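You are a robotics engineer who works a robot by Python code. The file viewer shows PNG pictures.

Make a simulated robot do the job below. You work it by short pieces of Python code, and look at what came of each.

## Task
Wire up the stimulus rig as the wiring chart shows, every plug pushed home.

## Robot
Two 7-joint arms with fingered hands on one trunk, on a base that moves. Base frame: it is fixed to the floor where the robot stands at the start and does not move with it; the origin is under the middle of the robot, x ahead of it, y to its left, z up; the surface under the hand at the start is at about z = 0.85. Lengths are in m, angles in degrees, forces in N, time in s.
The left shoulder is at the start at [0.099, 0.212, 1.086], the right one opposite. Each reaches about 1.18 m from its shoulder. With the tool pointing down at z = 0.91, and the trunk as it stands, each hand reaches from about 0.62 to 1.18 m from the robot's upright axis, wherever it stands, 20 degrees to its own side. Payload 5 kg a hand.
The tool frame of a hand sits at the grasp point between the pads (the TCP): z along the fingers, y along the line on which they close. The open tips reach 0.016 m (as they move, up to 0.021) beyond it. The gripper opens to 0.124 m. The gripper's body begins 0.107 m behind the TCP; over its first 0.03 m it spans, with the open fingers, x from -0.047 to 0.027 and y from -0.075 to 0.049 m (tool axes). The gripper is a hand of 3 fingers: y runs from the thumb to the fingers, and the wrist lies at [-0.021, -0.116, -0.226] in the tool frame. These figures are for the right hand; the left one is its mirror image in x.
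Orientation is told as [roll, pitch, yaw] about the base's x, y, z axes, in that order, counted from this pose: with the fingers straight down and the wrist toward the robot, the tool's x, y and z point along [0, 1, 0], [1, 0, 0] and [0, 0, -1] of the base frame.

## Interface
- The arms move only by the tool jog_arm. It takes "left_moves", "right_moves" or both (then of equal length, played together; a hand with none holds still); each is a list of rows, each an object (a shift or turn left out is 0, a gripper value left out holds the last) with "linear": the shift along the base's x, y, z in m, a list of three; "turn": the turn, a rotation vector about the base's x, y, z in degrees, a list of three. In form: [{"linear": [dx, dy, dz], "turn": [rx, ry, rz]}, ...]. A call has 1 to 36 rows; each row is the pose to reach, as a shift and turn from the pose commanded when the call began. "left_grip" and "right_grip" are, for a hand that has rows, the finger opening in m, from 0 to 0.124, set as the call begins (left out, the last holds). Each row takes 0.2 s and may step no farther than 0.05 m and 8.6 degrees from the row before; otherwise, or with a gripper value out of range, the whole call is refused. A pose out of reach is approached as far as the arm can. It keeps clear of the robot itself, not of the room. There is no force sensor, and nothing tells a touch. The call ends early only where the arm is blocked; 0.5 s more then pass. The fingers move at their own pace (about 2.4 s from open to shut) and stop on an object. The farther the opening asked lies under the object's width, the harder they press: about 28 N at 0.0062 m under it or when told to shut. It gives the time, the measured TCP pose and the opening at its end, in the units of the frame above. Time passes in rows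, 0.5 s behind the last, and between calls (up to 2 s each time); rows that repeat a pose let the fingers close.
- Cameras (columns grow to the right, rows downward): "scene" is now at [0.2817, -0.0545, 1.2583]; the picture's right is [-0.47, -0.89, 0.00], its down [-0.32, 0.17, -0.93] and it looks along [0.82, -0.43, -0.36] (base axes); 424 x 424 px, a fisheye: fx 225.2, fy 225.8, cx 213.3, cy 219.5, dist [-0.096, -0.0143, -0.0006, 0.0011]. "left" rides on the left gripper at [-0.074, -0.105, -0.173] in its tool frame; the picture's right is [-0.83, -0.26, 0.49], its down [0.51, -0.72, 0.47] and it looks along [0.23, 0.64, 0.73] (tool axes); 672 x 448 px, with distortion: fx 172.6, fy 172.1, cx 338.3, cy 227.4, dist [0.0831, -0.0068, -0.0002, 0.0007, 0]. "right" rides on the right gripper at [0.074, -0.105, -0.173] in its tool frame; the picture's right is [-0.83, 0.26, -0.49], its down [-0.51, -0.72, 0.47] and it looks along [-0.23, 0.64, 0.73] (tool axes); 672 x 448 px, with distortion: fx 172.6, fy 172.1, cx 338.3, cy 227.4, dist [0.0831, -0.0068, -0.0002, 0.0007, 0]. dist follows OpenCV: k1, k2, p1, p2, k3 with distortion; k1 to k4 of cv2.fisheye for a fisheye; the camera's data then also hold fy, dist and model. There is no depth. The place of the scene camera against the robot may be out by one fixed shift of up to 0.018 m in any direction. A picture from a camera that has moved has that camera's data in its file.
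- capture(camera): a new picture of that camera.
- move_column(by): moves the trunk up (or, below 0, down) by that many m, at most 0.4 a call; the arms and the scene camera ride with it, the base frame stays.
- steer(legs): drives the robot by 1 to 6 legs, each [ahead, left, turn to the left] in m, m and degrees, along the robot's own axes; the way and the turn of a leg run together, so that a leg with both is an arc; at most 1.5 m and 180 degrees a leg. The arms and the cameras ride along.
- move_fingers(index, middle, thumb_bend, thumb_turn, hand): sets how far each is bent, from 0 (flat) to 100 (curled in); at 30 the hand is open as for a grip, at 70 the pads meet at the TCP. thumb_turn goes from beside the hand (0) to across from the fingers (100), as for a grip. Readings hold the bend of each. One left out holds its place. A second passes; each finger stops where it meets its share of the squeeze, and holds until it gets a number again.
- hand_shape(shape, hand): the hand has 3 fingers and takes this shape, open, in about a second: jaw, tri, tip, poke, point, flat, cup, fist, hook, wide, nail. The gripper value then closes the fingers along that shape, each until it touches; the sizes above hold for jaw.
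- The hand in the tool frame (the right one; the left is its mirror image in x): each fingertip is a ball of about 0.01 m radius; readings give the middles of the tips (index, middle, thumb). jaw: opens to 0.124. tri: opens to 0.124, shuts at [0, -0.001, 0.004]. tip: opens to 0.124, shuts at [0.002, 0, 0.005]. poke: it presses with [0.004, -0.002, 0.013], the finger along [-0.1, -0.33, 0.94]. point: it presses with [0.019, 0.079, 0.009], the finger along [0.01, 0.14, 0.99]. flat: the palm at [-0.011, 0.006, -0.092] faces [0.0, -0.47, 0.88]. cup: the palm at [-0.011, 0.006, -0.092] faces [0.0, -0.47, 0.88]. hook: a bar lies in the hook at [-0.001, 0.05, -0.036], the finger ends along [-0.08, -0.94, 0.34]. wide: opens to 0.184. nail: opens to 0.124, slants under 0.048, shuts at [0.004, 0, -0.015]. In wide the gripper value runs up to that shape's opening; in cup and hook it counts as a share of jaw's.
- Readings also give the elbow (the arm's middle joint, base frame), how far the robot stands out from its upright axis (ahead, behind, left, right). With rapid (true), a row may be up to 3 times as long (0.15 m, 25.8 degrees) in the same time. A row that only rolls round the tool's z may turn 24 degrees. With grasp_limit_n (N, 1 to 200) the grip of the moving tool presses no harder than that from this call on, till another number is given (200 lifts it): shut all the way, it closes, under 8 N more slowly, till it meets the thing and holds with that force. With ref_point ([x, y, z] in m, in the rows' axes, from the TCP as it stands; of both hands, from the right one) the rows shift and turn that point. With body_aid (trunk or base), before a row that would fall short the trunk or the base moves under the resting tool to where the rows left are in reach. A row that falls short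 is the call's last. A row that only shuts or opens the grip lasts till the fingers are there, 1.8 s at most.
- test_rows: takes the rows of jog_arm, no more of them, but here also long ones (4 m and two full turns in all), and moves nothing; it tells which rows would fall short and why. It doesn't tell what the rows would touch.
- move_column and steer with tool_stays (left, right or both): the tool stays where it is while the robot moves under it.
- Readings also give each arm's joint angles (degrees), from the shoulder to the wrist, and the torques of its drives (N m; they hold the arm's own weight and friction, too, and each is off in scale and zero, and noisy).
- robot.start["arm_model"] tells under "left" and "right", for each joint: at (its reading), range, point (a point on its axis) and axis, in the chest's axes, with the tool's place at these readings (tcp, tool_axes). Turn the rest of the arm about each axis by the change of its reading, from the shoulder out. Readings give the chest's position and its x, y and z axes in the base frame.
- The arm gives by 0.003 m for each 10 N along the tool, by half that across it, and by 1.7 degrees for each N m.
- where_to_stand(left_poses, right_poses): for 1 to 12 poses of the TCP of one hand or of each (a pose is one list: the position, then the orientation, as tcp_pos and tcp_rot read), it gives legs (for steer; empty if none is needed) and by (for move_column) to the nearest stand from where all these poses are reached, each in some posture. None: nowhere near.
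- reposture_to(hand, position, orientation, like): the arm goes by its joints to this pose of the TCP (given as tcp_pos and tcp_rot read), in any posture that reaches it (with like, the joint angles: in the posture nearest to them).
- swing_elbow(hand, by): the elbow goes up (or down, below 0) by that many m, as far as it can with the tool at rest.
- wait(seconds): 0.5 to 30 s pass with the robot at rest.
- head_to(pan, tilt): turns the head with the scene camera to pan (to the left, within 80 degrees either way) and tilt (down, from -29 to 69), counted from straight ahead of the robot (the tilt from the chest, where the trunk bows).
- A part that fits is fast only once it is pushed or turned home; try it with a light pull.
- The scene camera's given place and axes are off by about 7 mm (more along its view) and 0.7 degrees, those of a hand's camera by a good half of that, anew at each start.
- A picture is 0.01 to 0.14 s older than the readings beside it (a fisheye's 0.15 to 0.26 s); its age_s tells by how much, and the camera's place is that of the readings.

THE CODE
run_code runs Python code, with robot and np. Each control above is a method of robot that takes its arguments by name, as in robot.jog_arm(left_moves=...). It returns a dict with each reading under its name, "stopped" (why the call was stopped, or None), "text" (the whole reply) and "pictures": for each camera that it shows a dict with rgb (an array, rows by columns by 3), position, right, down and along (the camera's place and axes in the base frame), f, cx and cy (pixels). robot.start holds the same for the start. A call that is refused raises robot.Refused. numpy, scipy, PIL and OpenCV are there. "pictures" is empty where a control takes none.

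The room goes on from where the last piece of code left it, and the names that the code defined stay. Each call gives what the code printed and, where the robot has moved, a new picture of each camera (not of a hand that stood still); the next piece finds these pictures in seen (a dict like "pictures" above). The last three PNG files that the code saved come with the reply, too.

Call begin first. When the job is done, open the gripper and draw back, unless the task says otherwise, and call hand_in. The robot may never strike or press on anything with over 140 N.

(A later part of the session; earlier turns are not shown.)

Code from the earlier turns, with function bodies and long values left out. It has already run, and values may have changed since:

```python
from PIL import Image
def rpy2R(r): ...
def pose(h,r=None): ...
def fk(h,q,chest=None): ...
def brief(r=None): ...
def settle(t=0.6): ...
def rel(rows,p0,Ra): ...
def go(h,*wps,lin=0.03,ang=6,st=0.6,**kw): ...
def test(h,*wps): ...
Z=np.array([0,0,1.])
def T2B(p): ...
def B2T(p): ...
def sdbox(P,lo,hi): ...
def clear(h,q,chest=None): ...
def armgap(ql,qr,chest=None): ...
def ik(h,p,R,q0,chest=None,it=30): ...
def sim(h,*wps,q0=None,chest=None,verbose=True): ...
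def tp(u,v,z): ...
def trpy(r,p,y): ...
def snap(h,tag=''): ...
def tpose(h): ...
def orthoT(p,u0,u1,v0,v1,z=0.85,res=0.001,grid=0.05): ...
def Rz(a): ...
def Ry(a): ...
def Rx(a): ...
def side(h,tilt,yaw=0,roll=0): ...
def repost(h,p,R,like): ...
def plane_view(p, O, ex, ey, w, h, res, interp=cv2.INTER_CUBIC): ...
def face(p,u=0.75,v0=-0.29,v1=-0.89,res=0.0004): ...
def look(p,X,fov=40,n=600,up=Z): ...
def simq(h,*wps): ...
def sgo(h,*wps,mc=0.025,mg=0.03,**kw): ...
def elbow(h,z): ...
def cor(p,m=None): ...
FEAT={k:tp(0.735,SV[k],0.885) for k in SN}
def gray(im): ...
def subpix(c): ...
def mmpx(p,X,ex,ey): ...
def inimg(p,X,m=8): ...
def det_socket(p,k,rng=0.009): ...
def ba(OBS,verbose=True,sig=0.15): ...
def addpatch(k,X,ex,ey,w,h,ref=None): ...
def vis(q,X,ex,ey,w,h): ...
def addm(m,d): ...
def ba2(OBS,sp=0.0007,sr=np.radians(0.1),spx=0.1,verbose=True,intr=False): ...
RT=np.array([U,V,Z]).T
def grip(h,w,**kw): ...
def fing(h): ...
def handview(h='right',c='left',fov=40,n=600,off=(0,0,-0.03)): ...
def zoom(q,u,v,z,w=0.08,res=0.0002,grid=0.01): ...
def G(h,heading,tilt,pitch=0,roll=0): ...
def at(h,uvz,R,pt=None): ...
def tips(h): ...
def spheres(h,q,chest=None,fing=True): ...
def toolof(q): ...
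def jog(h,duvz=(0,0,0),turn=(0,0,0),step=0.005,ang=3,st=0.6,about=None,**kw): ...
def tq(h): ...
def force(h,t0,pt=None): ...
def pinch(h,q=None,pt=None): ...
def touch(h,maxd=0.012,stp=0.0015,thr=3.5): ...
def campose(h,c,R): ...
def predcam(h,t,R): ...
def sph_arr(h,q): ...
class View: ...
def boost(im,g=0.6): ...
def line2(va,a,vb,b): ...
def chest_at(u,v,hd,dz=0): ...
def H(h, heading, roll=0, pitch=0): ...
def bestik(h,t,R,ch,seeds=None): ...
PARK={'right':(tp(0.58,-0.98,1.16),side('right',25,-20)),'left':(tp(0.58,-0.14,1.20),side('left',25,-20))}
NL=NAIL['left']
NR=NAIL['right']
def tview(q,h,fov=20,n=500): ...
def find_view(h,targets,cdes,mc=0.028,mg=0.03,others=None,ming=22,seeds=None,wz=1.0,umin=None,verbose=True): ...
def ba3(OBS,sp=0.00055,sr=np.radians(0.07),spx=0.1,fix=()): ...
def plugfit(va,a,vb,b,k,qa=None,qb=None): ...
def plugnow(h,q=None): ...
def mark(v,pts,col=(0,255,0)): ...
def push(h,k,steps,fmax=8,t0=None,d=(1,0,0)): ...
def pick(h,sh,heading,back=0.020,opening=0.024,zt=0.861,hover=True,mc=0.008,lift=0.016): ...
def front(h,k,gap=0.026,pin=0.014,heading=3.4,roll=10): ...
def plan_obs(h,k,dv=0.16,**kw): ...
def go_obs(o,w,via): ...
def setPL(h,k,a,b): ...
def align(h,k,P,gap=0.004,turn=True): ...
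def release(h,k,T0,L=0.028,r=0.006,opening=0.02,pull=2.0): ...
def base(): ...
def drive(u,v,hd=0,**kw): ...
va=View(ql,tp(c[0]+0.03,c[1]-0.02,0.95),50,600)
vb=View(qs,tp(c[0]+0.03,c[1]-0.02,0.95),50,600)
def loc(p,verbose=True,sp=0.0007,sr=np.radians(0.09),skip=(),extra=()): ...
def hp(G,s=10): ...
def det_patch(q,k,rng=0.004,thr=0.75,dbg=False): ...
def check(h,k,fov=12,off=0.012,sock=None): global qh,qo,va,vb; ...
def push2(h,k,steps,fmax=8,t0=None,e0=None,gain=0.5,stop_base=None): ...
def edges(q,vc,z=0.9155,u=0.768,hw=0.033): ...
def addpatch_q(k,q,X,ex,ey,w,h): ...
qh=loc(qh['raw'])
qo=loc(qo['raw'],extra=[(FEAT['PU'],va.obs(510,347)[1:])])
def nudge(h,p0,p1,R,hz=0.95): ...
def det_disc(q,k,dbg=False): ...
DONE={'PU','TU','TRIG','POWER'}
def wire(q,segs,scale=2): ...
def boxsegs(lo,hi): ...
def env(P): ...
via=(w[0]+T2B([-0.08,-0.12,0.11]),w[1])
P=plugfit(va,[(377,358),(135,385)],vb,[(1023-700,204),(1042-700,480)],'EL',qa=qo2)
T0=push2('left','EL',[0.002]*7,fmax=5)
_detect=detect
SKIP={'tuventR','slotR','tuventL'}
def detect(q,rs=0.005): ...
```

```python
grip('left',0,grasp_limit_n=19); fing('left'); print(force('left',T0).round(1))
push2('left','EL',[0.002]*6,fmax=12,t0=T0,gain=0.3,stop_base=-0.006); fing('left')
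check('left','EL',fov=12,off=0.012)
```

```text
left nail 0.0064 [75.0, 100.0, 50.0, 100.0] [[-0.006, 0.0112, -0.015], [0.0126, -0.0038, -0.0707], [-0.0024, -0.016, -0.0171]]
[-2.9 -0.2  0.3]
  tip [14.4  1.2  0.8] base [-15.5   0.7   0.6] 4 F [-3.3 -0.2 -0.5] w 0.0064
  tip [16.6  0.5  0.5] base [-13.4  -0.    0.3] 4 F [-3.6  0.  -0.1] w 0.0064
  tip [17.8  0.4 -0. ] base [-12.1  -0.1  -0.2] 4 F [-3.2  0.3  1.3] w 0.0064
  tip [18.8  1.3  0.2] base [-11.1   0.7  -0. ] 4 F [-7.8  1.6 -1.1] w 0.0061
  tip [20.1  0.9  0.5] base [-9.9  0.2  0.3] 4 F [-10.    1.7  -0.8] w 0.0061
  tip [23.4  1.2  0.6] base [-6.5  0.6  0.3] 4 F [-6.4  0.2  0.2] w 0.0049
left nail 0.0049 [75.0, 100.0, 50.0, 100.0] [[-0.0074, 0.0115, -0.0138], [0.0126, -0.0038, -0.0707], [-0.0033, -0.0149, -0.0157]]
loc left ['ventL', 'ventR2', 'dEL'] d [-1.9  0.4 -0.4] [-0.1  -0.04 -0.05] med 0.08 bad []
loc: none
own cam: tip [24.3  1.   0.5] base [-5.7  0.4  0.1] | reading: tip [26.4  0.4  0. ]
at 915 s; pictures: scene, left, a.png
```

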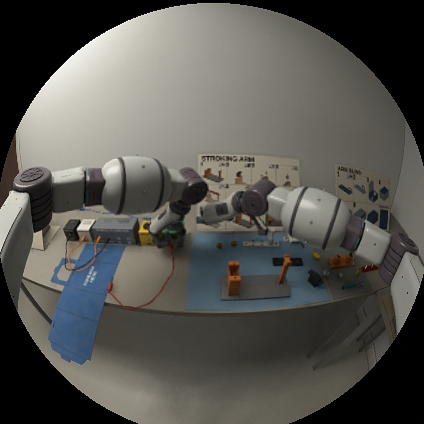

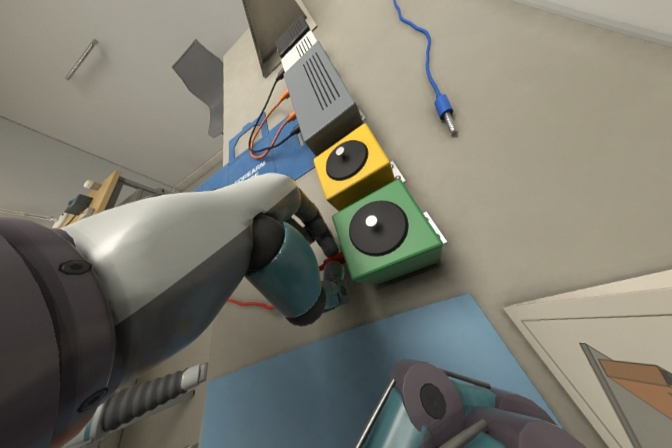

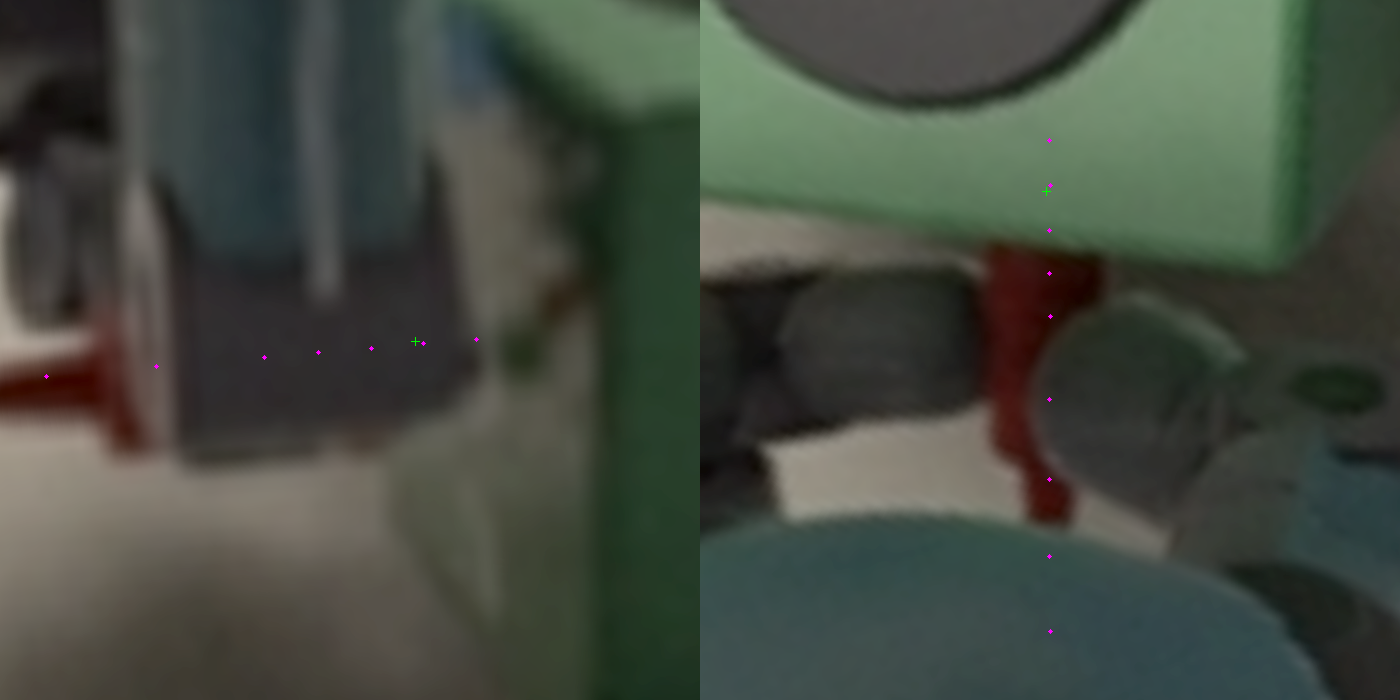

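```python
push2('left','EL',[0.0015]*10,fmax=14,t0=T0,gain=0.3,stop_base=0.0035); fing('left')
check('left','EL',fov=12,off=0.012)
```

```text
tip [24.3  1.2 -0.1] base [-5.7  0.7 -0.4] 3 F [-10.1   1.1  -0.3] w 0.0057
  tip [25.7  0.7  0.5] base [-4.3  0.2  0.2] 4 F [-10.5   0.3  -0.7] w 0.0057
  tip [27.1  0.8  0.4] base [-2.9  0.3  0.2] 4 F [-8.9  0.6 -0.5] w 0.0057
  tip [29.1  0.4  0.6] base [-0.9 -0.2  0.3] 4 F [-10.7   1.4   1.1] w 0.0057
  tip [30.5  0.6  0.2] base [ 0.5  0.1 -0.1] 3 F [-10.3   1.9   0.5] w 0.0057
  tip [30.9  0.7  0.2] base [ 0.9  0.2 -0.1] 3 F [-13.6   1.9   0.3] w 0.0057
  tip [31.4  0.5  0.7] base [ 1.4 -0.1  0.4] 4 F [-17.5   1.9   0.9] w 0.0057
left nail 0.0057 [75.0, 100.0, 50.0, 100.0] [[-0.0077, 0.0103, -0.0144], [0.0126, -0.0038, -0.0707], [-0.0039, -0.0146, -0.0162]]
loc left ['ventL', 'ventR2', 'dWR', 'dEL'] d [-0.3  0.2  0.3] [-0.03  0.02  0.1 ] med 0.08 bad []
loc: none
own cam: tip [31.4  0.5  0.7] base [ 1.4 -0.1  0.4] | reading: tip [32.3  0.7 -0.3]
at 923 s; pictures: scene, left, a.png
```

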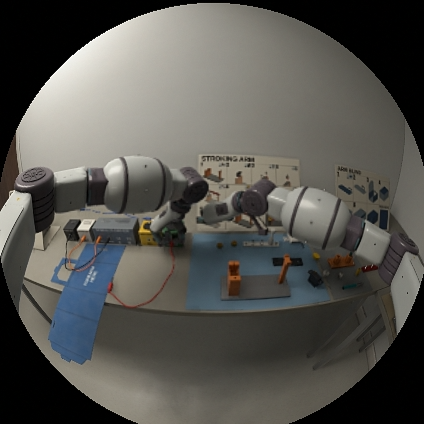

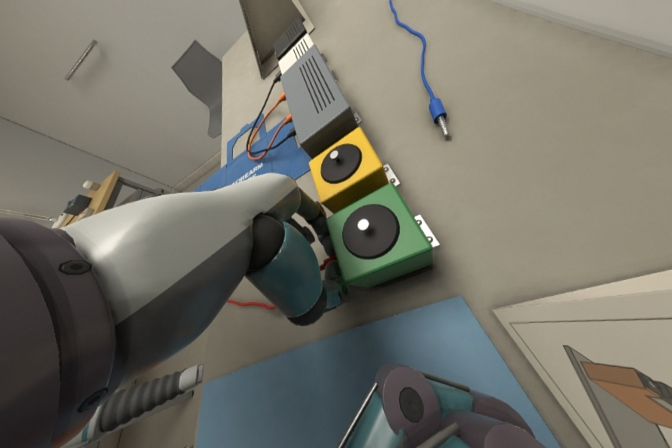

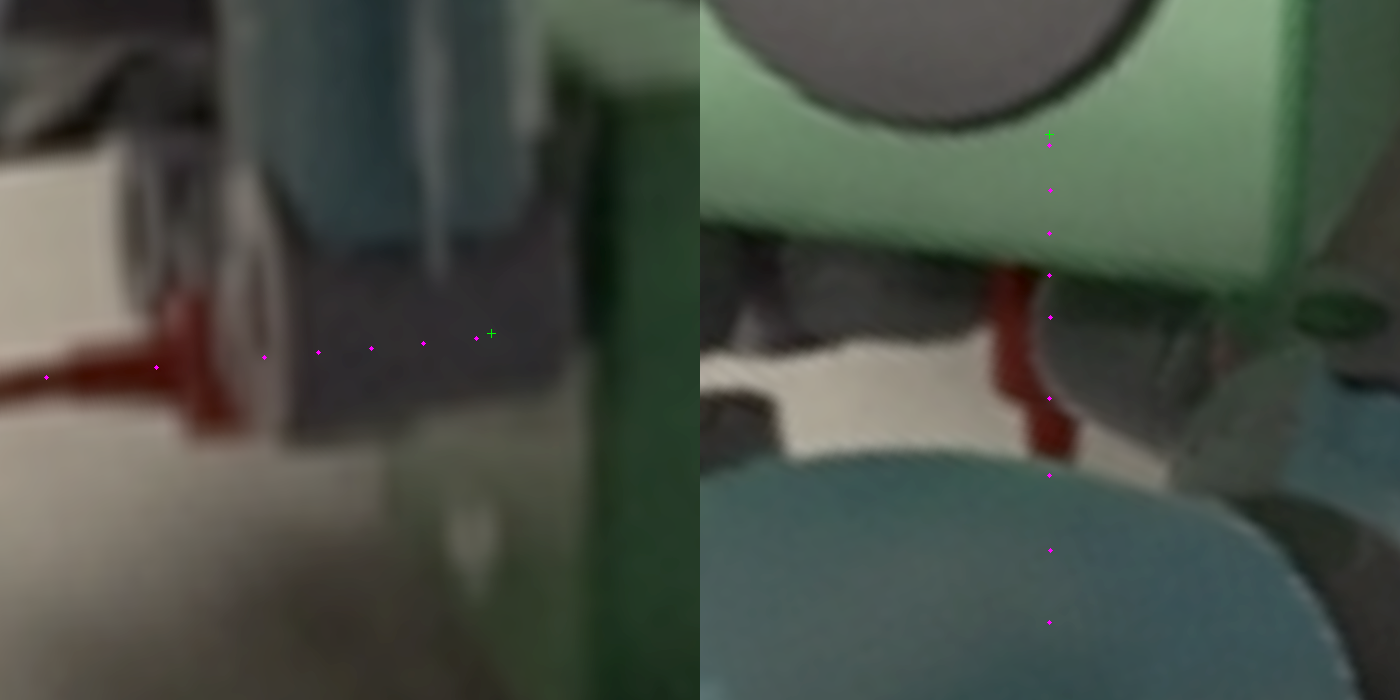

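```python
release('left','EL',T0,L=0.028,r=0.007,opening=0.024)
DONE.add('EL')
```

```text
[ 2.3 -0.1 -0.5] [-15.7   4.1   1.5]
[ 2.1 -0.  -0.5] [-9.5  2.3  0.4]
[ 2.3 -0.3 -0.6] [-6.8  2.   0.6]
[ 1.9 -0.4 -0.6] [-3.7  0.8  0.8]
[ 0.4 -0.2 -0.8] [ 1.5  2.3 -1.1]
[ 0.6 -1.2  0.3] [ 4.3  2.5 -0.7]
left nail 0.0253 [72.0, 93.0, 50.0, 100.0] [[-0.0041, 0.0222, -0.0141], [0.0116, -0.0035, -0.057], [-0.003, -0.023, -0.016]]
loc: none
at 934 s; pictures: scene, left, a.png
```

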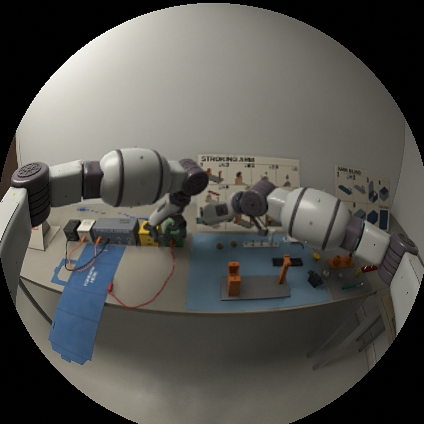

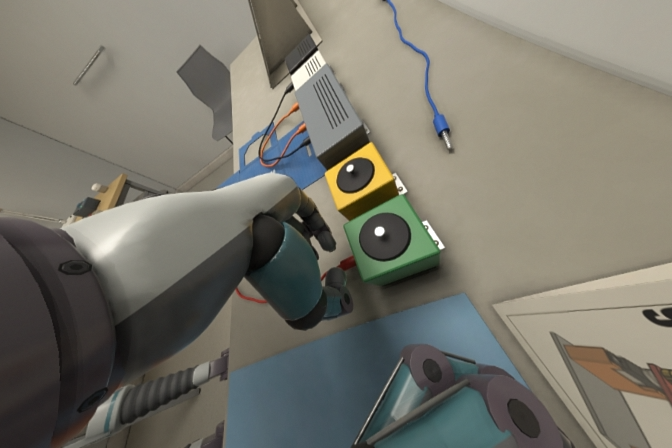

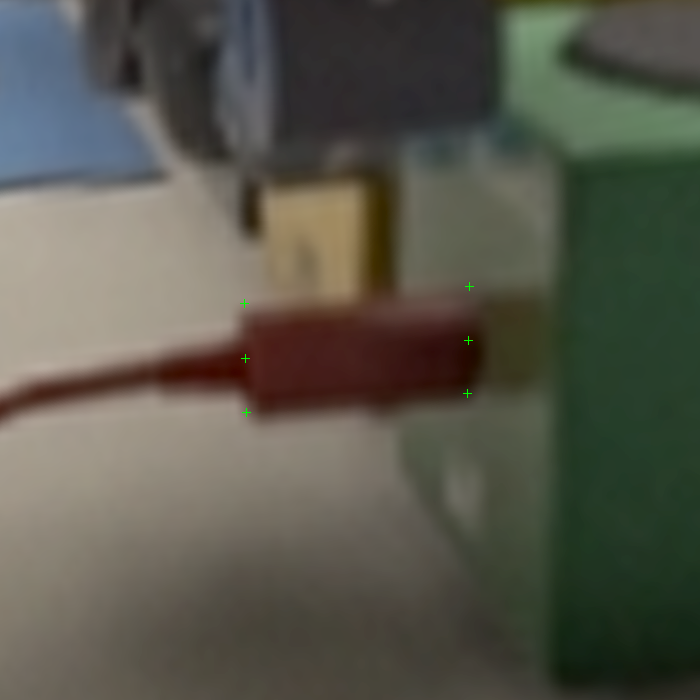

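```python
sgo('right',via,mc=0.025,mg=0.02,lin=0.015)
wr=(tp(0.55,-1.28,1.24),RT@rpy2R([-25,0,70])); sim('right',wr); sgo('right',wr)
w1=at('left',[0.69,-0.80,1.02],H('left',0,10),NL)
w2=at('left',[0.60,-0.60,1.03],H('left',-70,0),NL)
sim('left',w1,w2); sgo('left',w1,w2,mc=-0.01,lin=0.02)
q=loc(snap('left')); Image.fromarray(orthoT(q,0.40,0.8,-0.9,-0.45,0.857,0.0005)).save('a.png'); brief()
```

```text
right [ 0.7515 -1.0684  1.0362] [-53.7   6.6 100.3] q [103.1, 53.0, -75.9, 105.0, 81.3, -37.3, -70.5] elz 1.1673 (0.094, 'cam', 'stuff')
 sim err 0.0000 clear (0.124, 'cam', 'stuff') gap (0.097, 'fore', 'knuckle') q [121.  77. -65. 117. 102. -71. -34.] elbow [-0.14 -1.62  1.26]
right [ 0.5498 -1.2801  1.2413] [-25.   -0.1  69.7] q [119.0, 76.9, -63.5, 117.3, 101.4, -71.2, -33.9] elz 1.26 (0.288, 'knuckle', 'stuff')
 sim err 0.0000 clear (0.049, 'knuckle', 'boxes') gap (0.273, 'upper', 'upper') q [ 129.   29. -106.   90.   86. -103.  148.] elbow [ 0.31 -0.59  1.32]
 sim err 0.0000 clear (0.122, 'knuckle', 'boxes') gap (0.273, 'upper', 'upper') q [ 139.   68. -115.  121.   57.  -71.   79.] elbow [ 0.12 -0.33  1.3 ]
left [ 0.5982 -0.5962  1.0151] [ 0.3 -0.3 20. ] q [137.1, 68.0, -113.5, 120.9, 57.1, -72.0, 78.8] elz 1.2969 (0.152, 'knuckle', 'boxes')
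loc left ['WR', 'driv', 'wrin'] d [-0.6 -0.5  0.6] [ 0.04 -0.1  -0.01] med 0.06 bad []
t 946.8 base [-0.2527, -0.9193, -8.8] chest [-0.1954, -0.9298, 1.2496] bow 26.7 trunk [-0.432, 0.132] out [0.768, 0.26, 0.731, 0.756]
  left [0.4892, -0.6885, 1.0151] [0.3, -0.3, 10.3] w 0.0253 nail q [137.1, 68.0, -113.5, 120.9, 57.1, -72.0, 78.8] el [0.1202, -0.3268, 1.2969]
  right [0.325, -1.3558, 1.2409] [-25.0, -0.1, 60.0] w 0.0255 nail q [119.9, 77.0, -64.6, 117.3, 101.6, -70.9, -34.0] el [-0.1459, -1.6128, 1.2635]
at 947 s; pictures: scene, right, left, a.png
```

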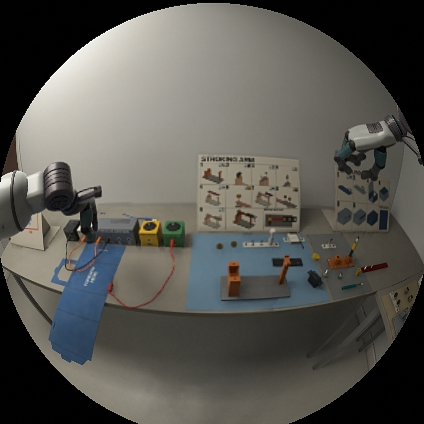

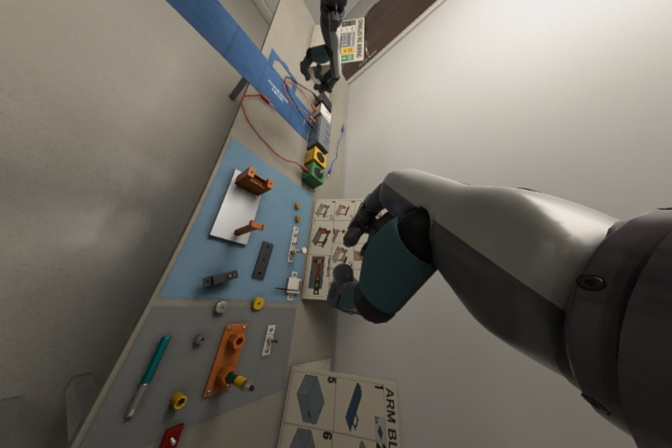

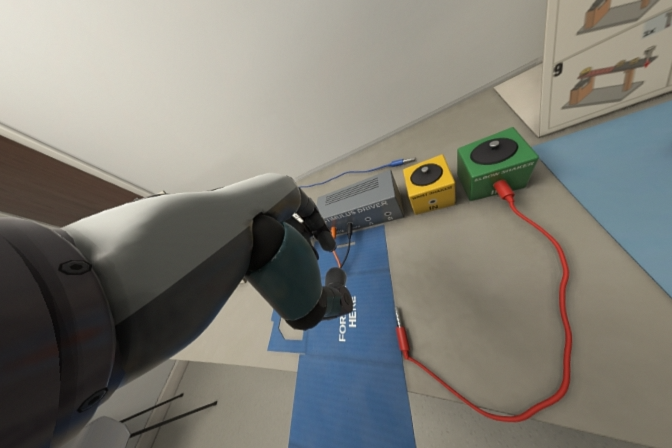

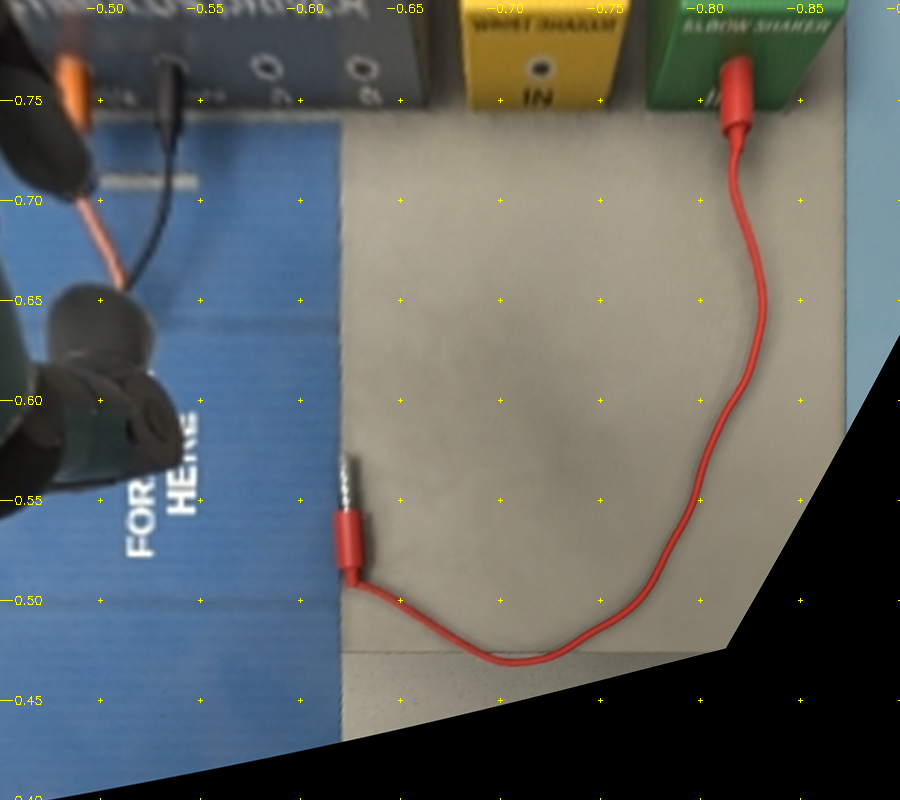

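```python
PLR={'tip':np.array([0.0537,-0.0049,-0.010]),'base':np.array([0.0238,-0.003,-0.0097])}
PL=dict(PLR)
for (u_,v_) in [(-0.10,-0.45),(-0.15,-0.45),(-0.2,-0.45),(-0.15,-0.38),(-0.15,-0.52)]:
    ch=chest_at(u_,v_,0,0.005)
    a=bestik('right',*at('right',[0.525,-0.624,0.862],H('right',2),NR),ch)
    b=bestik('right',*front('right','A',0.026,roll=20),ch); c=bestik('right',*front('right','A',-0.03,roll=20),ch)
    print((u_,v_),*[(float(x[0]),float(x[1]),x[2]) for x in(a,b,c)],sep='\n   ')
print(PARK['left'],B2T(PARK['left'][0]))
```

```text
(-0.1, -0.45)
   (0.18, -18.0, [103.0, 49.0, -91.0, 106.0, 64.0, -97.0, 121.0])
   (0.0, -13.0, [104.0, 35.0, -85.0, 92.0, 71.0, -102.0, 149.0])
   (0.0, -14.0, [105.0, 30.0, -85.0, 81.0, 70.0, -101.0, 143.0])
(-0.15, -0.45)
   (0.0, -8.0, [115.0, 34.0, -108.0, 105.0, 71.0, -107.0, 161.0])
   (0.0, -14.0, [105.0, 31.0, -85.0, 82.0, 70.0, -101.0, 144.0])
   (0.0, -16.0, [107.0, 26.0, -86.0, 70.0, 69.0, -99.0, 137.0])
(-0.2, -0.45)
   (0.0, -11.0, [117.0, 31.0, -110.0, 97.0, 72.0, -104.0, 156.0])
   (0.0, -16.0, [106.0, 26.0, -86.0, 71.0, 70.0, -99.0, 137.0])
   (0.0, -18.0, [108.0, 20.0, -86.0, 56.0, 69.0, -97.0, 129.0])
(-0.15, -0.38)
   (0.0, -10.0, [116.0, 41.0, -110.0, 108.0, 68.0, -105.0, 156.0])
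   (0.0, -16.0, [106.0, 37.0, -86.0, 83.0, 70.0, -99.0, 139.0])
   (0.0, -18.0, [107.0, 31.0, -86.0, 71.0, 70.0, -97.0, 133.0])
(-0.15, -0.52)
   (0.0, -6.0, [117.0, 26.0, -110.0, 102.0, 76.0, -107.0, 166.0])
   (0.0, -13.0, [105.0, 24.0, -85.0, 79.0, 70.0, -102.0, 147.0])
   (0.0, -15.0, [106.0, 19.0, -85.0, 67.0, 69.0, -100.0, 140.0])
(array([ 0.5481, -0.2357,  1.2   ]), array([[ 0.8917,  0.1788,  0.4158],
       [ 0.162 , -0.9839,  0.0756],
       [ 0.4226,  0.    , -0.9063]])) [ 0.58 -0.14  1.2 ]
at 947 s; pictures: none, as the robot has not moved
```

```python
wl=(tp(0.58,-0.55,1.22),PARK['left'][1]); elbow('left',1.17); sim('left',wl); sgo('left',wl); elbow('left',1.17); elbow('right',1.2)
drive(-0.17,-0.43); brief()
wp=at('right',[0.525,-0.64,0.99],H('right',30,0),NR); wp2=at('right',[0.525,-0.624,0.93],H('right',3,0),NR)
sim('right',wp,wp2)
```

```text
sim err 0.0000 clear (0.167, 'knuckle', 'boxes') gap (0.273, 'upper', 'upper') q [110.  76. -57. 109. 103. -72. -45.] elbow [ 0.07 -0.29  1.24]
left [ 0.5799 -0.5498  1.2201] [ 25.1  -0.1 -70.1] q [109.8, 76.0, -55.6, 109.3, 102.7, -72.5, -44.6] elz 1.2346 (0.333, 'upper', 'sheet')
base [-0.166 -0.434  1.2  ] (array([ 0.4983, -0.0278,  1.2196]), array([ 24.8,   0. , -69.7])) (array([ 0.475 , -0.7583,  1.2397]), array([-25. ,  -0.1,  70.1]))
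t 965.8 base [-0.2372, -0.3999, -8.5] chest [-0.1824, -0.4056, 1.2452] bow 27.1 trunk [-0.431, 0.133] out [0.707, 0.26, 0.743, 0.751]
  left [0.4865, -0.1114, 1.2196] [24.8, 0.0, -79.4] w 0.0253 nail q [88.9, 69.0, -28.5, 109.2, 96.0, -82.6, -42.8] el [0.1111, 0.2089, 1.1753]
  right [0.3404, -0.8275, 1.2397] [-25.0, -0.1, 60.4] w 0.0255 nail q [97.6, 71.7, -36.7, 117.1, 96.8, -79.8, -32.4] el [-0.0924, -1.0845, 1.2046]
 sim err 0.0001 clear (0.152, 'knuckle', 'table') gap (0.273, 'upper', 'upper') q [ 111.   47.  -86.  117.   55. -114.  124.] elbow [ 0.1  -0.99  1.2 ]
 sim err 0.0000 clear (0.092, 'knuckle', 'table') gap (0.273, 'upper', 'upper') q [ 115.   39.  -99.  107.   70. -115.  155.] elbow [ 0.15 -0.95  1.21]
at 966 s; pictures: scene, right, left
```

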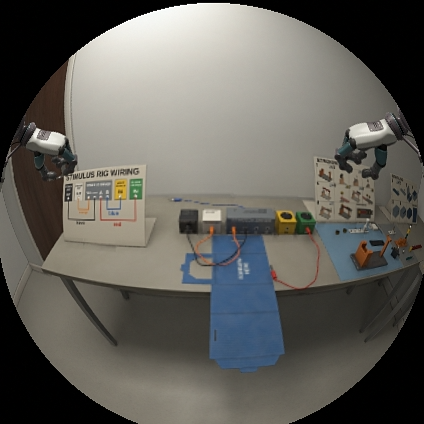

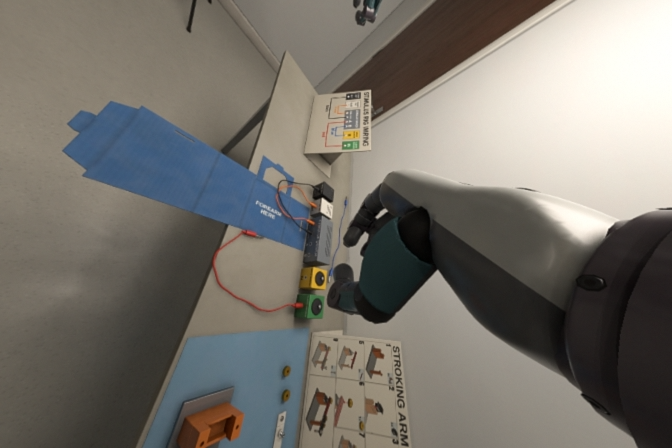

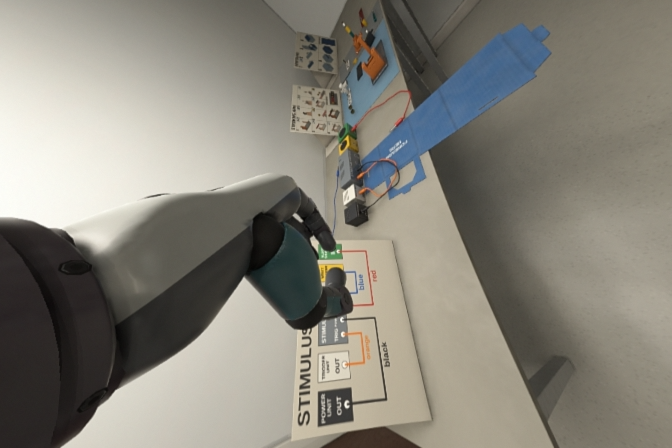

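```python
wp0=at('right',[0.53,-0.68,1.08],H('right',70,0),NR)
sgo('right',wp0,ang=6); elbow('right',1.27)
sgo('right',wp,ang=6); elbow('right',1.27)
wp2=at('right',[0.50,-0.624,0.915],H('right',3,0),NR); sgo('right',wp2,lin=0.02)
q=loc(snap('right')); Image.fromarray(boost(zoom(q,0.545,-0.624,0.857,w=0.12,res=0.0002),0.8)).save('a.png')
```

```text
right [ 0.5288 -0.6838  1.065 ] [ -0.    0.1 -19.9] q [91.2, 55.2, -50.6, 122.5, 48.7, -103.3, 70.6] elz 1.124 (0.235, 'knuckle', 'boxes')
right [ 0.5214 -0.6426  0.9753] [ -0.1  -0.2 -60.1] q [121.1, 46.5, -98.7, 117.0, 61.1, -107.9, 128.5] elz 1.2534 (0.152, 'knuckle', 'table')
  resid right [ 0.0005  0.0013 -0.0015] [-0.0878  0.1108 -0.1999]
right [ 0.4957 -0.6256  0.901 ] [  0.1   0.1 -86.8] q [124.7, 37.6, -113.0, 110.6, 76.6, -105.5, 160.5] elz 1.2737 (0.077, 'knuckle', 'table')
loc right 7 d [-0.7 -0.1 -0.1] [ 0.03 -0.03 -0.06] med 0.05 bad []
at 977 s; pictures: scene, right, a.png
```

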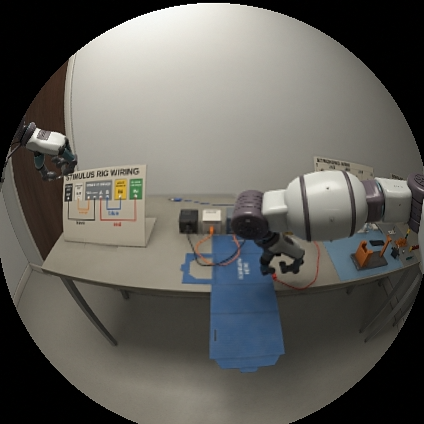

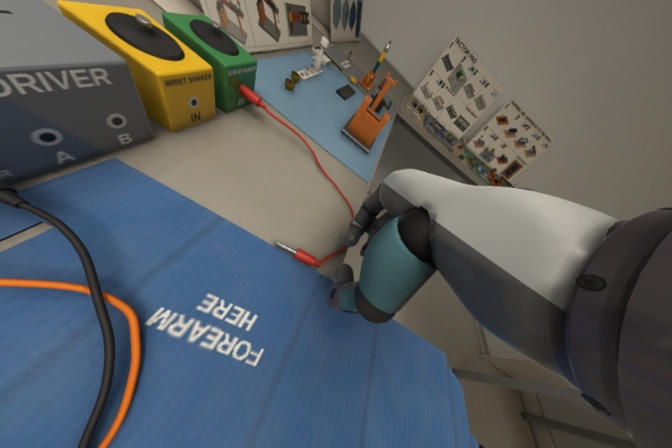

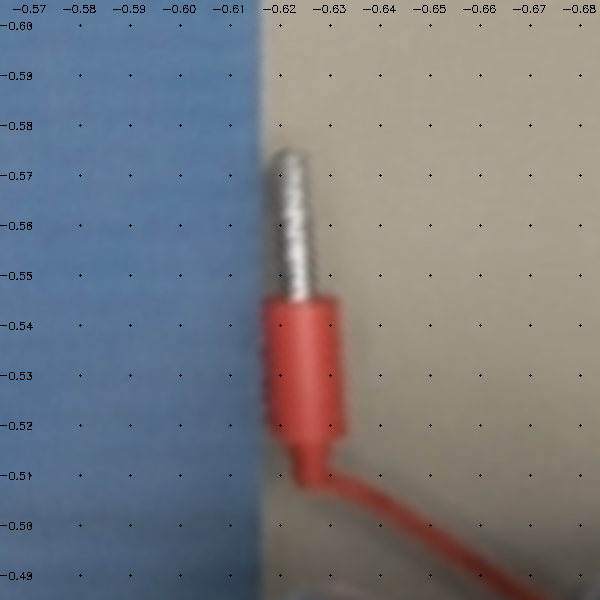

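```python
pick('right',(0.5455,-0.624),3,back=0.0195,opening=0.025,hover=True)
```

```text
resid right [-0.001  -0.0013  0.0016] [0.  0.  0.3]
right [ 0.5228 -0.6237  0.8789] [  0.    0.  -87.3] q [122.7, 35.8, -113.1, 105.6, 75.1, -104.1, 158.4] elz 1.2591 (0.057, 'knuckle', 'table')
loc right 7 d [ 0.1 -0.7  0.1] [ 0.06 -0.05 -0.08] med 0.06 bad []
loc right 6 d [ 0.8 -0.9  0.6] [-0.08  0.    0.02] med 0.05 bad []
   [ 0.5254 -0.6231  0.8648] [0.1 0.7 1. ]
   [ 0.524  -0.6247  0.8625] [-0.1  1.   2. ]
   [ 0.5246 -0.6231  0.8614] [0.3 0.6 3.1]
   [ 0.5244 -0.6242  0.8609] [-0.5  0.7  6.4]
loc right 6 d [ 0.2 -1.8  0.8] [-0.04  0.07  0.07] med 0.09 bad []
down True [ 0.5246 -0.6241  0.8609] want [ 0.526 -0.625]
right nail 0.0124 [73.0, 99.0, 50.0, 100.0] [[0.0055, 0.0175, -0.0141], [-0.0134, -0.004, -0.0698], [0.0029, -0.0135, -0.018]]
right nail 0.0112 [73.0, 99.0, 51.0, 100.0] [[0.0055, 0.0175, -0.0141], [-0.0134, -0.004, -0.0698], [0.0036, -0.0131, -0.0166]]
right nail 0.0088 [74.0, 100.0, 52.0, 100.0] [[0.0048, 0.0152, -0.0146], [-0.0128, -0.0031, -0.0706], [0.0019, -0.0115, -0.017]]
at 993 s; pictures: scene, right, a.png
```

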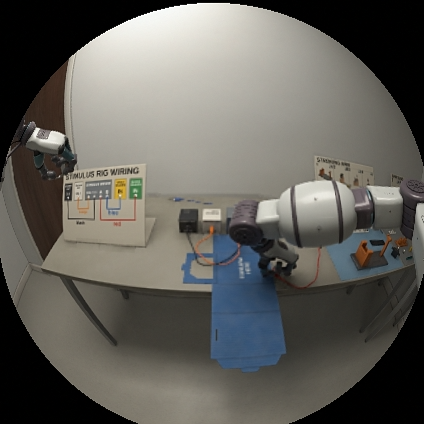

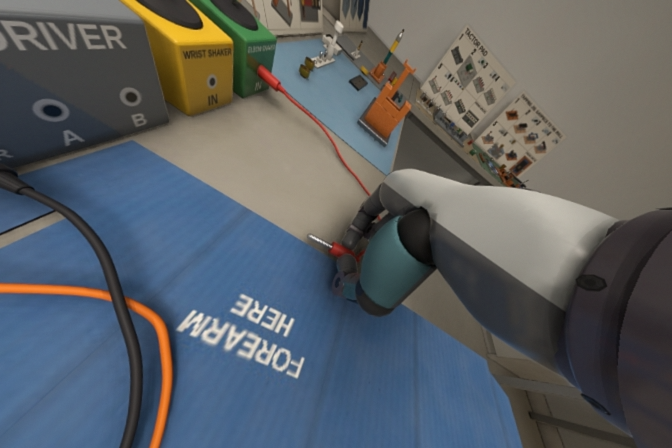

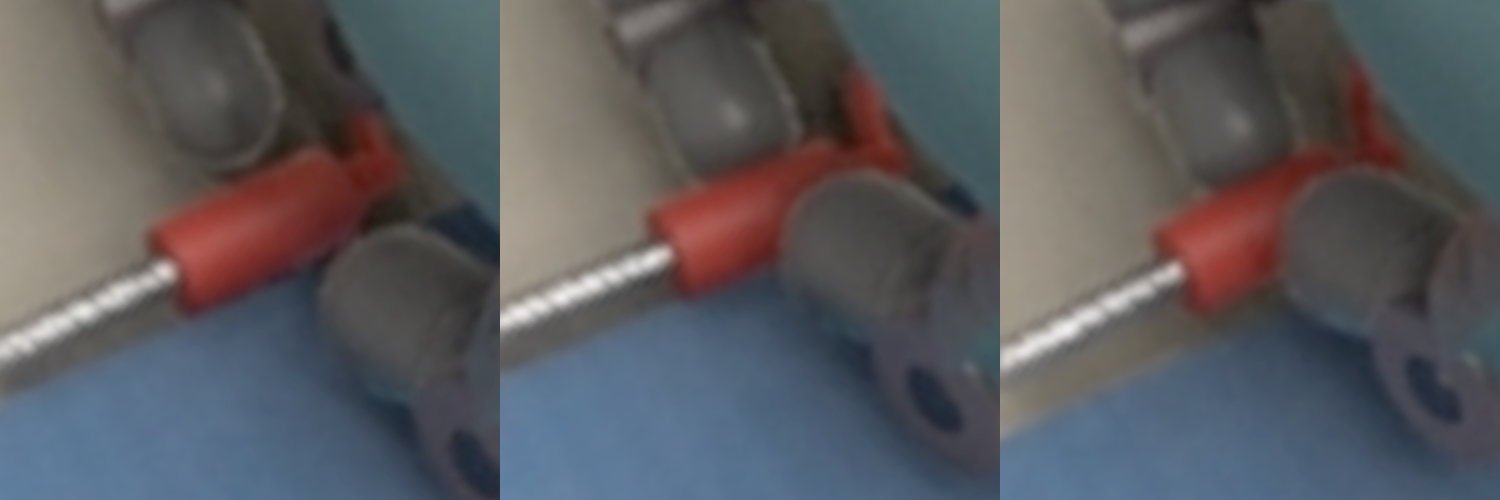

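```python
PL={'tip':np.array([0.054,0.0,-0.0095]),'base':np.array([0.024,0.001,-0.0095])}
sgo('right',at('right',[0.55,-0.615,0.93],H('right',0,12),NR),mc=0.01,lin=0.012,ang=3)
drive(-0.11,-0.434); fing('right')
wf=front('right','A',0.022,heading=0,roll=20)
wf0=(wf[0]+Z*0.03,wf[1])
sim('right',wf0,wf); sgo('right',wf0,wf,mc=0.012,lin=0.01,ang=3); fing('right')
w,via=plan_obs('right','A')
q=loc(snap('right'))
```

```text
right [ 0.5458 -0.6122  0.9147] [  0.   11.9 -90. ] q [123.9, 39.8, -107.7, 103.4, 80.9, -98.3, 154.4] elz 1.2684 (0.082, 'knuckle', 'table')
base [-0.111 -0.431  1.   ] (array([ 0.5561, -0.0279,  1.2188]), array([ 24.8,   0. , -69.7])) (array([ 0.6041, -0.6109,  0.915 ]), array([  0. ,  11.9, -90. ]))
right nail 0.0082 [74.0, 100.0, 52.0, 100.0] [[0.0062, 0.0161, -0.0149], [-0.0128, -0.0031, -0.0706], [0.0019, -0.0115, -0.017]]
 sim err 0.0000 clear (0.055, 'knuckle', 'boxes') gap (0.273, 'upper', 'upper') q [ 121.   37. -105.   92.   83.  -91.  146.] elbow [ 0.22 -0.94  1.25]
 sim err 0.0000 clear (0.032, 'knuckle', 'table') gap (0.273, 'upper', 'upper') q [ 119.   36. -106.   91.   81.  -89.  147.] elbow [ 0.22 -0.94  1.24]
  resid right [ 0.0006  0.0007 -0.0018] [ 0.2284  0.1523 -0.2319]
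right [ 0.6711 -0.5903  0.8747] [  0.2  19.8 -89.7] q [118.6, 36.6, -104.9, 91.1, 80.9, -90.0, 146.6] elz 1.2331 (0.033, 'knuckle', 'table')
right nail 0.0082 [74.0, 100.0, 52.0, 100.0] [[0.0062, 0.0161, -0.0149], [-0.0128, -0.0031, -0.0706], [0.0019, -0.0115, -0.017]]
view cam [ 0.672 -0.345  0.959] cost 0.0053 clear 0.036 gap 0.030 q [ 80.  26. -62.  93.  -9. -25. -55.] elz 0.98 uv [[284.0, 89.0], [241.0, 45.0]] tcp [ 0.831 -0.464  1.029] [107.  24. -82.]
loc right ['ventL', 'ventR2', 'dWR'] d [ 0.2 -0.8  0.3] [0.11 0.2  0.15] med 0.14 bad []
at 1001 s; pictures: scene, right, left
```

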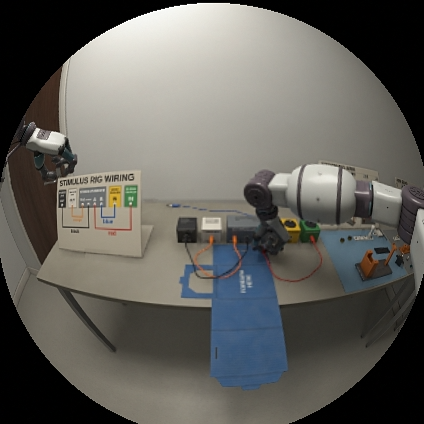

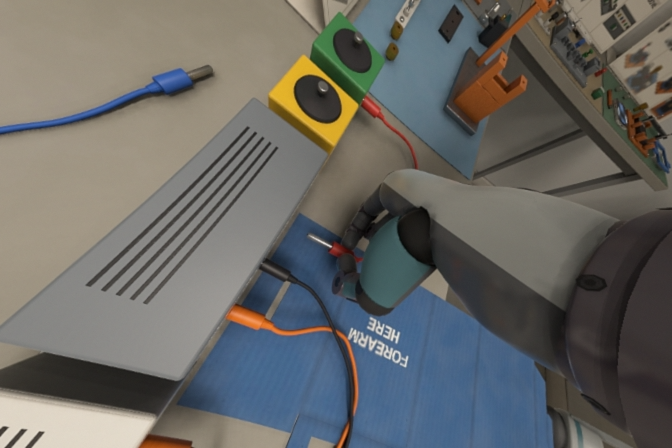

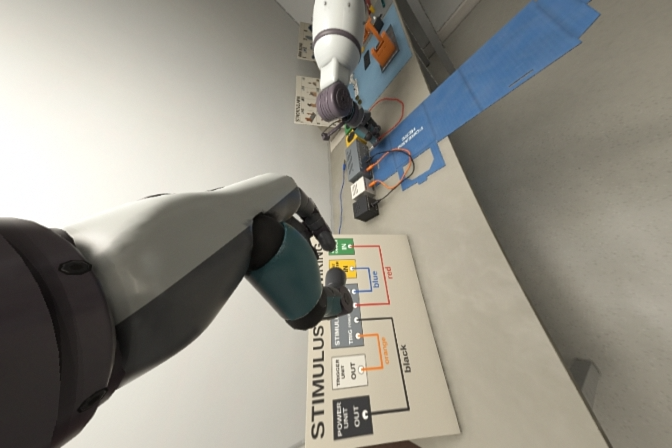

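```python
for seeds in(None,([95,45,-75,90,70,-35,-60],),([100,35,-82,87,72,-30,-67],)):
    w,via=plan_obs('right','A',seeds=seeds)
    via=(w[0]+T2B([-0.08,0.05,0.10]),w[1]); print(B2T(via[0]))
    sim('left',via); qv,_=ik('left',*via,w[2]); print(qv.round(),fk('left',qv)[2][3],clear('left',qv)); sim('left',w[:2],q0=qv)
```

```text
view cam [ 0.672 -0.345  0.959] cost 0.0053 clear 0.036 gap 0.030 q [ 80.  26. -62.  93.  -9. -25. -55.] elz 0.98 uv [[284.0, 89.0], [241.0, 45.0]] tcp [ 0.831 -0.464  1.029] [107.  24. -82.]
[ 0.751  -0.4141  1.1287]
 sim err 0.0000 clear (0.135, 'fore', 'table') gap (0.034, 'palm', 'fore') q [ 79.  34. -54. 112.   7. -37. -67.] elbow [ 0.29 -0.02  0.99]
[ 86.  37. -63. 112.   1. -36. -55.] [0.3043 0.0018 1.037 ] (0.155, 'knuckle', 'boxes')
 sim err 0.0000 clear (0.036, 'knuckle', 'boxes') gap (0.028, 'knuckle', 'cam') q [ 80.  26. -62.  93.  -9. -25. -54.] elbow [ 0.31 -0.08  0.98]
view cam [ 0.671 -0.353  0.996] cost 0.0070 clear 0.028 gap 0.031 q [ 97.  27. -74.  82.  66. -30. -62.] elz 1.09 uv [[370.0, 142.0], [376.0, 100.0]] tcp [ 0.843 -0.471  0.963] [ 56.   0. -95.]
[ 0.7628 -0.4206  1.0632]
 sim err 0.0000 clear (0.142, 'knuckle', 'boxes') gap (0.037, 'knuckle', 'fore') q [ 85.  31. -49. 100.  59. -52. -62.] elbow [ 0.32 -0.04  1.03]
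[101.  38. -71. 100.  64. -38. -52.] [0.3403 0.0022 1.1342] (0.142, 'knuckle', 'boxes')
 sim err 0.0000 clear (0.039, 'knuckle', 'boxes') gap (0.024, 'palm', 'cam') q [ 98.  28. -75.  82.  66. -29. -61.] elbow [ 0.36 -0.08  1.1 ]
view cam [ 0.683 -0.362  0.975] cost 0.0046 clear 0.028 gap 0.030 q [ 98.  27. -78.  80.  71. -21. -66.] elz 1.10 uv [[376.0, 137.0], [382.0, 89.0]] tcp [ 0.853 -0.486  0.96 ] [ 60.  -4. -97.]
[ 0.7729 -0.4364  1.0599]
 sim err 0.0000 clear (0.138, 'knuckle', 'boxes') gap (0.031, 'knuckle', 'fore') q [ 83.  30. -48.  99.  60. -46. -66.] elbow [ 0.32 -0.05  1.01]
[102.  38. -75.  99.  64. -29. -51.] [0.3419 0.0008 1.1381] (0.138, 'knuckle', 'boxes')
 sim err 0.0001 clear (0.036, 'knuckle', 'boxes') gap (0.018, 'palm', 'cam') q [100.  27. -80.  80.  71. -20. -64.] elbow [ 0.37 -0.09  1.11]
at 1001 s; pictures: none, as the robot has not moved
```

```python
w,via=plan_obs('right','A',seeds=([100,35,-82,87,72,-30,-67],),mg=0.045,mc=0.03)
via=(w[0]+T2B([-0.07,0.10,0.09]),w[1]); print(B2T(via[0]))
sim('left',via); qv,_=ik('left',*via,w[2]); print(qv.round(),fk('left',qv)[2][3],clear('left',qv)); sim('left',w[:2],q0=qv)
sgo('left',via,lin=0.025); elbow('left',fk('left',qv)[2][3][2]); sim('left',w[:2])
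sgo('left',w[:2],mc=0.025,mg=0.028,lin=0.012); settle(0.5)
check('right','A',fov=16,off=0.028)
```

```text
view cam [ 0.692 -0.348  0.961] cost 0.0048 clear 0.030 gap 0.044 q [ 95.  27. -75.  79.  68. -19. -66.] elz 1.08 uv [[369.0, 115.0], [374.0, 61.0]] tcp [ 0.867 -0.466  0.953] [ 61.  -5. -95.]
[ 0.7966 -0.3656  1.0433]
 sim err 0.0000 clear (0.1, 'knuckle', 'chart') gap (0.105, 'palm', 'fore') q [ 80.  34. -44.  97.  66. -42. -73.] elbow [ 0.3  -0.02  1.01]
[ 98.  43. -72.  97.  70. -25. -61.] [0.3183 0.0351 1.1203] (0.115, 'knuckle', 'chart')
 sim err 0.0000 clear (0.03, 'knuckle', 'boxes') gap (0.053, 'palm', 'cam') q [ 96.  27. -75.  79.  68. -19. -65.] elbow [ 0.36 -0.08  1.08]
left [ 0.7966 -0.3656  1.0445] [ 61.5  -5.3 -94.4] q [79.9, 33.7, -44.0, 96.7, 64.9, -42.2, -72.8] elz 1.0026 (0.116, 'knuckle', 'chart')
 sim err 0.0001 clear (0.03, 'knuckle', 'boxes') gap (0.054, 'palm', 'cam') q [ 96.  28. -76.  79.  68. -19. -65.] elbow [ 0.36 -0.08  1.08]
left [ 0.8664 -0.4661  0.9528] [ 61.3  -4.8 -94.9] q [95.9, 27.4, -75.8, 78.5, 68.8, -19.3, -66.0] elz 1.0836 (0.028, 'knuckle', 'boxes')
loc right ['ventL', 'ventR2', 'dWR'] d [ 0.4 -1.   0.4] [0.06 0.13 0.14] med 0.13 bad []
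loc left ['tuout'] d [ 0.4  0.1 -0.3] [-0.    0.02  0.01] med 0.00 bad []
own cam: tip [-23.7  -1.5   0.8] base [-53.7  -2.4   0.4] | reading: tip [-23.   -0.5   1.5]
at 1012 s; pictures: scene, left, a.png
```

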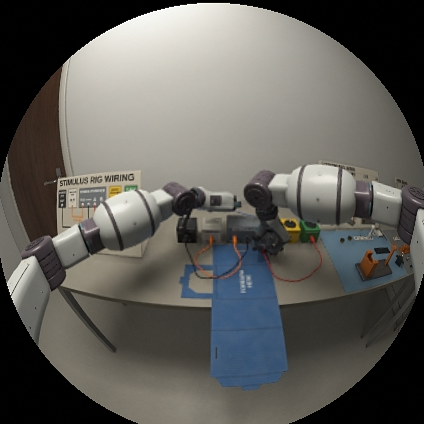

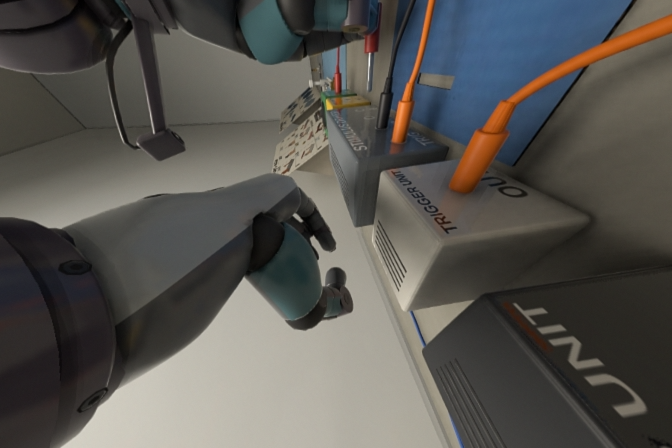

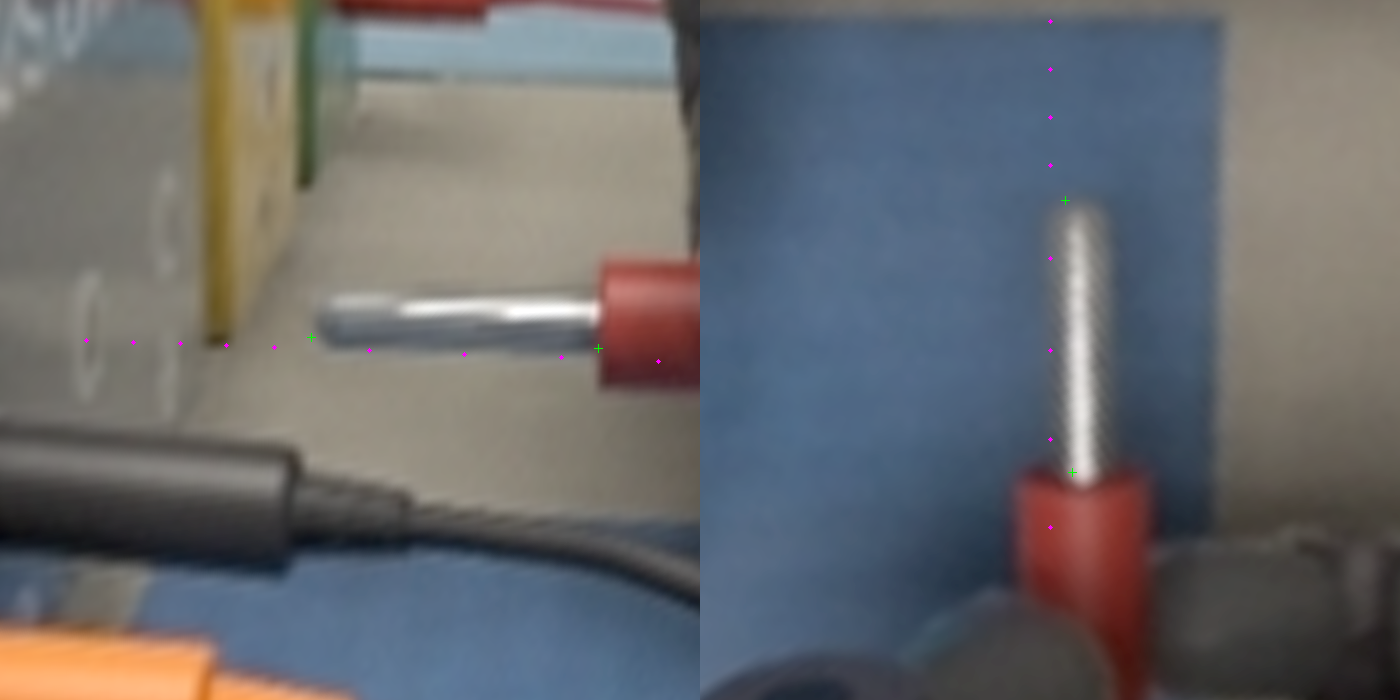

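```python
def setPL2(h,k,sock,a,b):
    qo2=loc(qo['raw'],extra=[(FEAT[k],va.obs(*sock)[1:])])
    P=plugfit(va,a,vb,[(x-700,y) for x,y in b],k,qa=qo2)
    t,R=toolof(qh); PL['tip']=(P[0]-t)@R; PL['base']=(P[1]-t)@R; print(PL); return P
P=setPL2('right','A',(87,335),[(314,321),(602,325)],[(1078,200),(1083,473)])
align('right','A',P,gap=0.004); fing('right')
check('right','A',fov=12,off=0.012)
```

```text
loc left ['tuout', 'man'] d [ 0.7 -0.   0.2] [0.02 0.05 0.05] med 0.02 bad []
  rel socket mm [-23.7  -2.7   1.6] [array([0. , 0.1]), array([0., 0.])]
  rel socket mm [-53.7  -3.3   2. ] [array([0. , 0.3]), array([0.2, 0.1])]
len 30.0 heading 1.1 pitch -0.8
{'tip': array([ 0.054 ,  0.0009, -0.0107]), 'base': array([ 0.024 ,  0.0013, -0.0114])}
right nail 0.0087 [74.0, 100.0, 52.0, 100.0] [[0.0051, 0.0149, -0.015], [-0.0128, -0.0031, -0.0706], [0.0033, -0.0123, -0.0167]]
loc right ['txt2', 'ventL', 'ventR2', 'dWR'] d [-0.2  1.1  0.7] [0.17 0.06 0.09] med 0.15 bad [('txt2', 2.7)]
loc left ['tuout'] d [ 0.4  0.2 -0.3] [-0.    0.02  0.01] med 0.00 bad []
own cam: tip [-3.4  1.  -0. ] base [-33.3   0.9   0. ] | reading: tip [-2.6  0.7  1. ]
at 1015 s; pictures: scene, right, a.png
```

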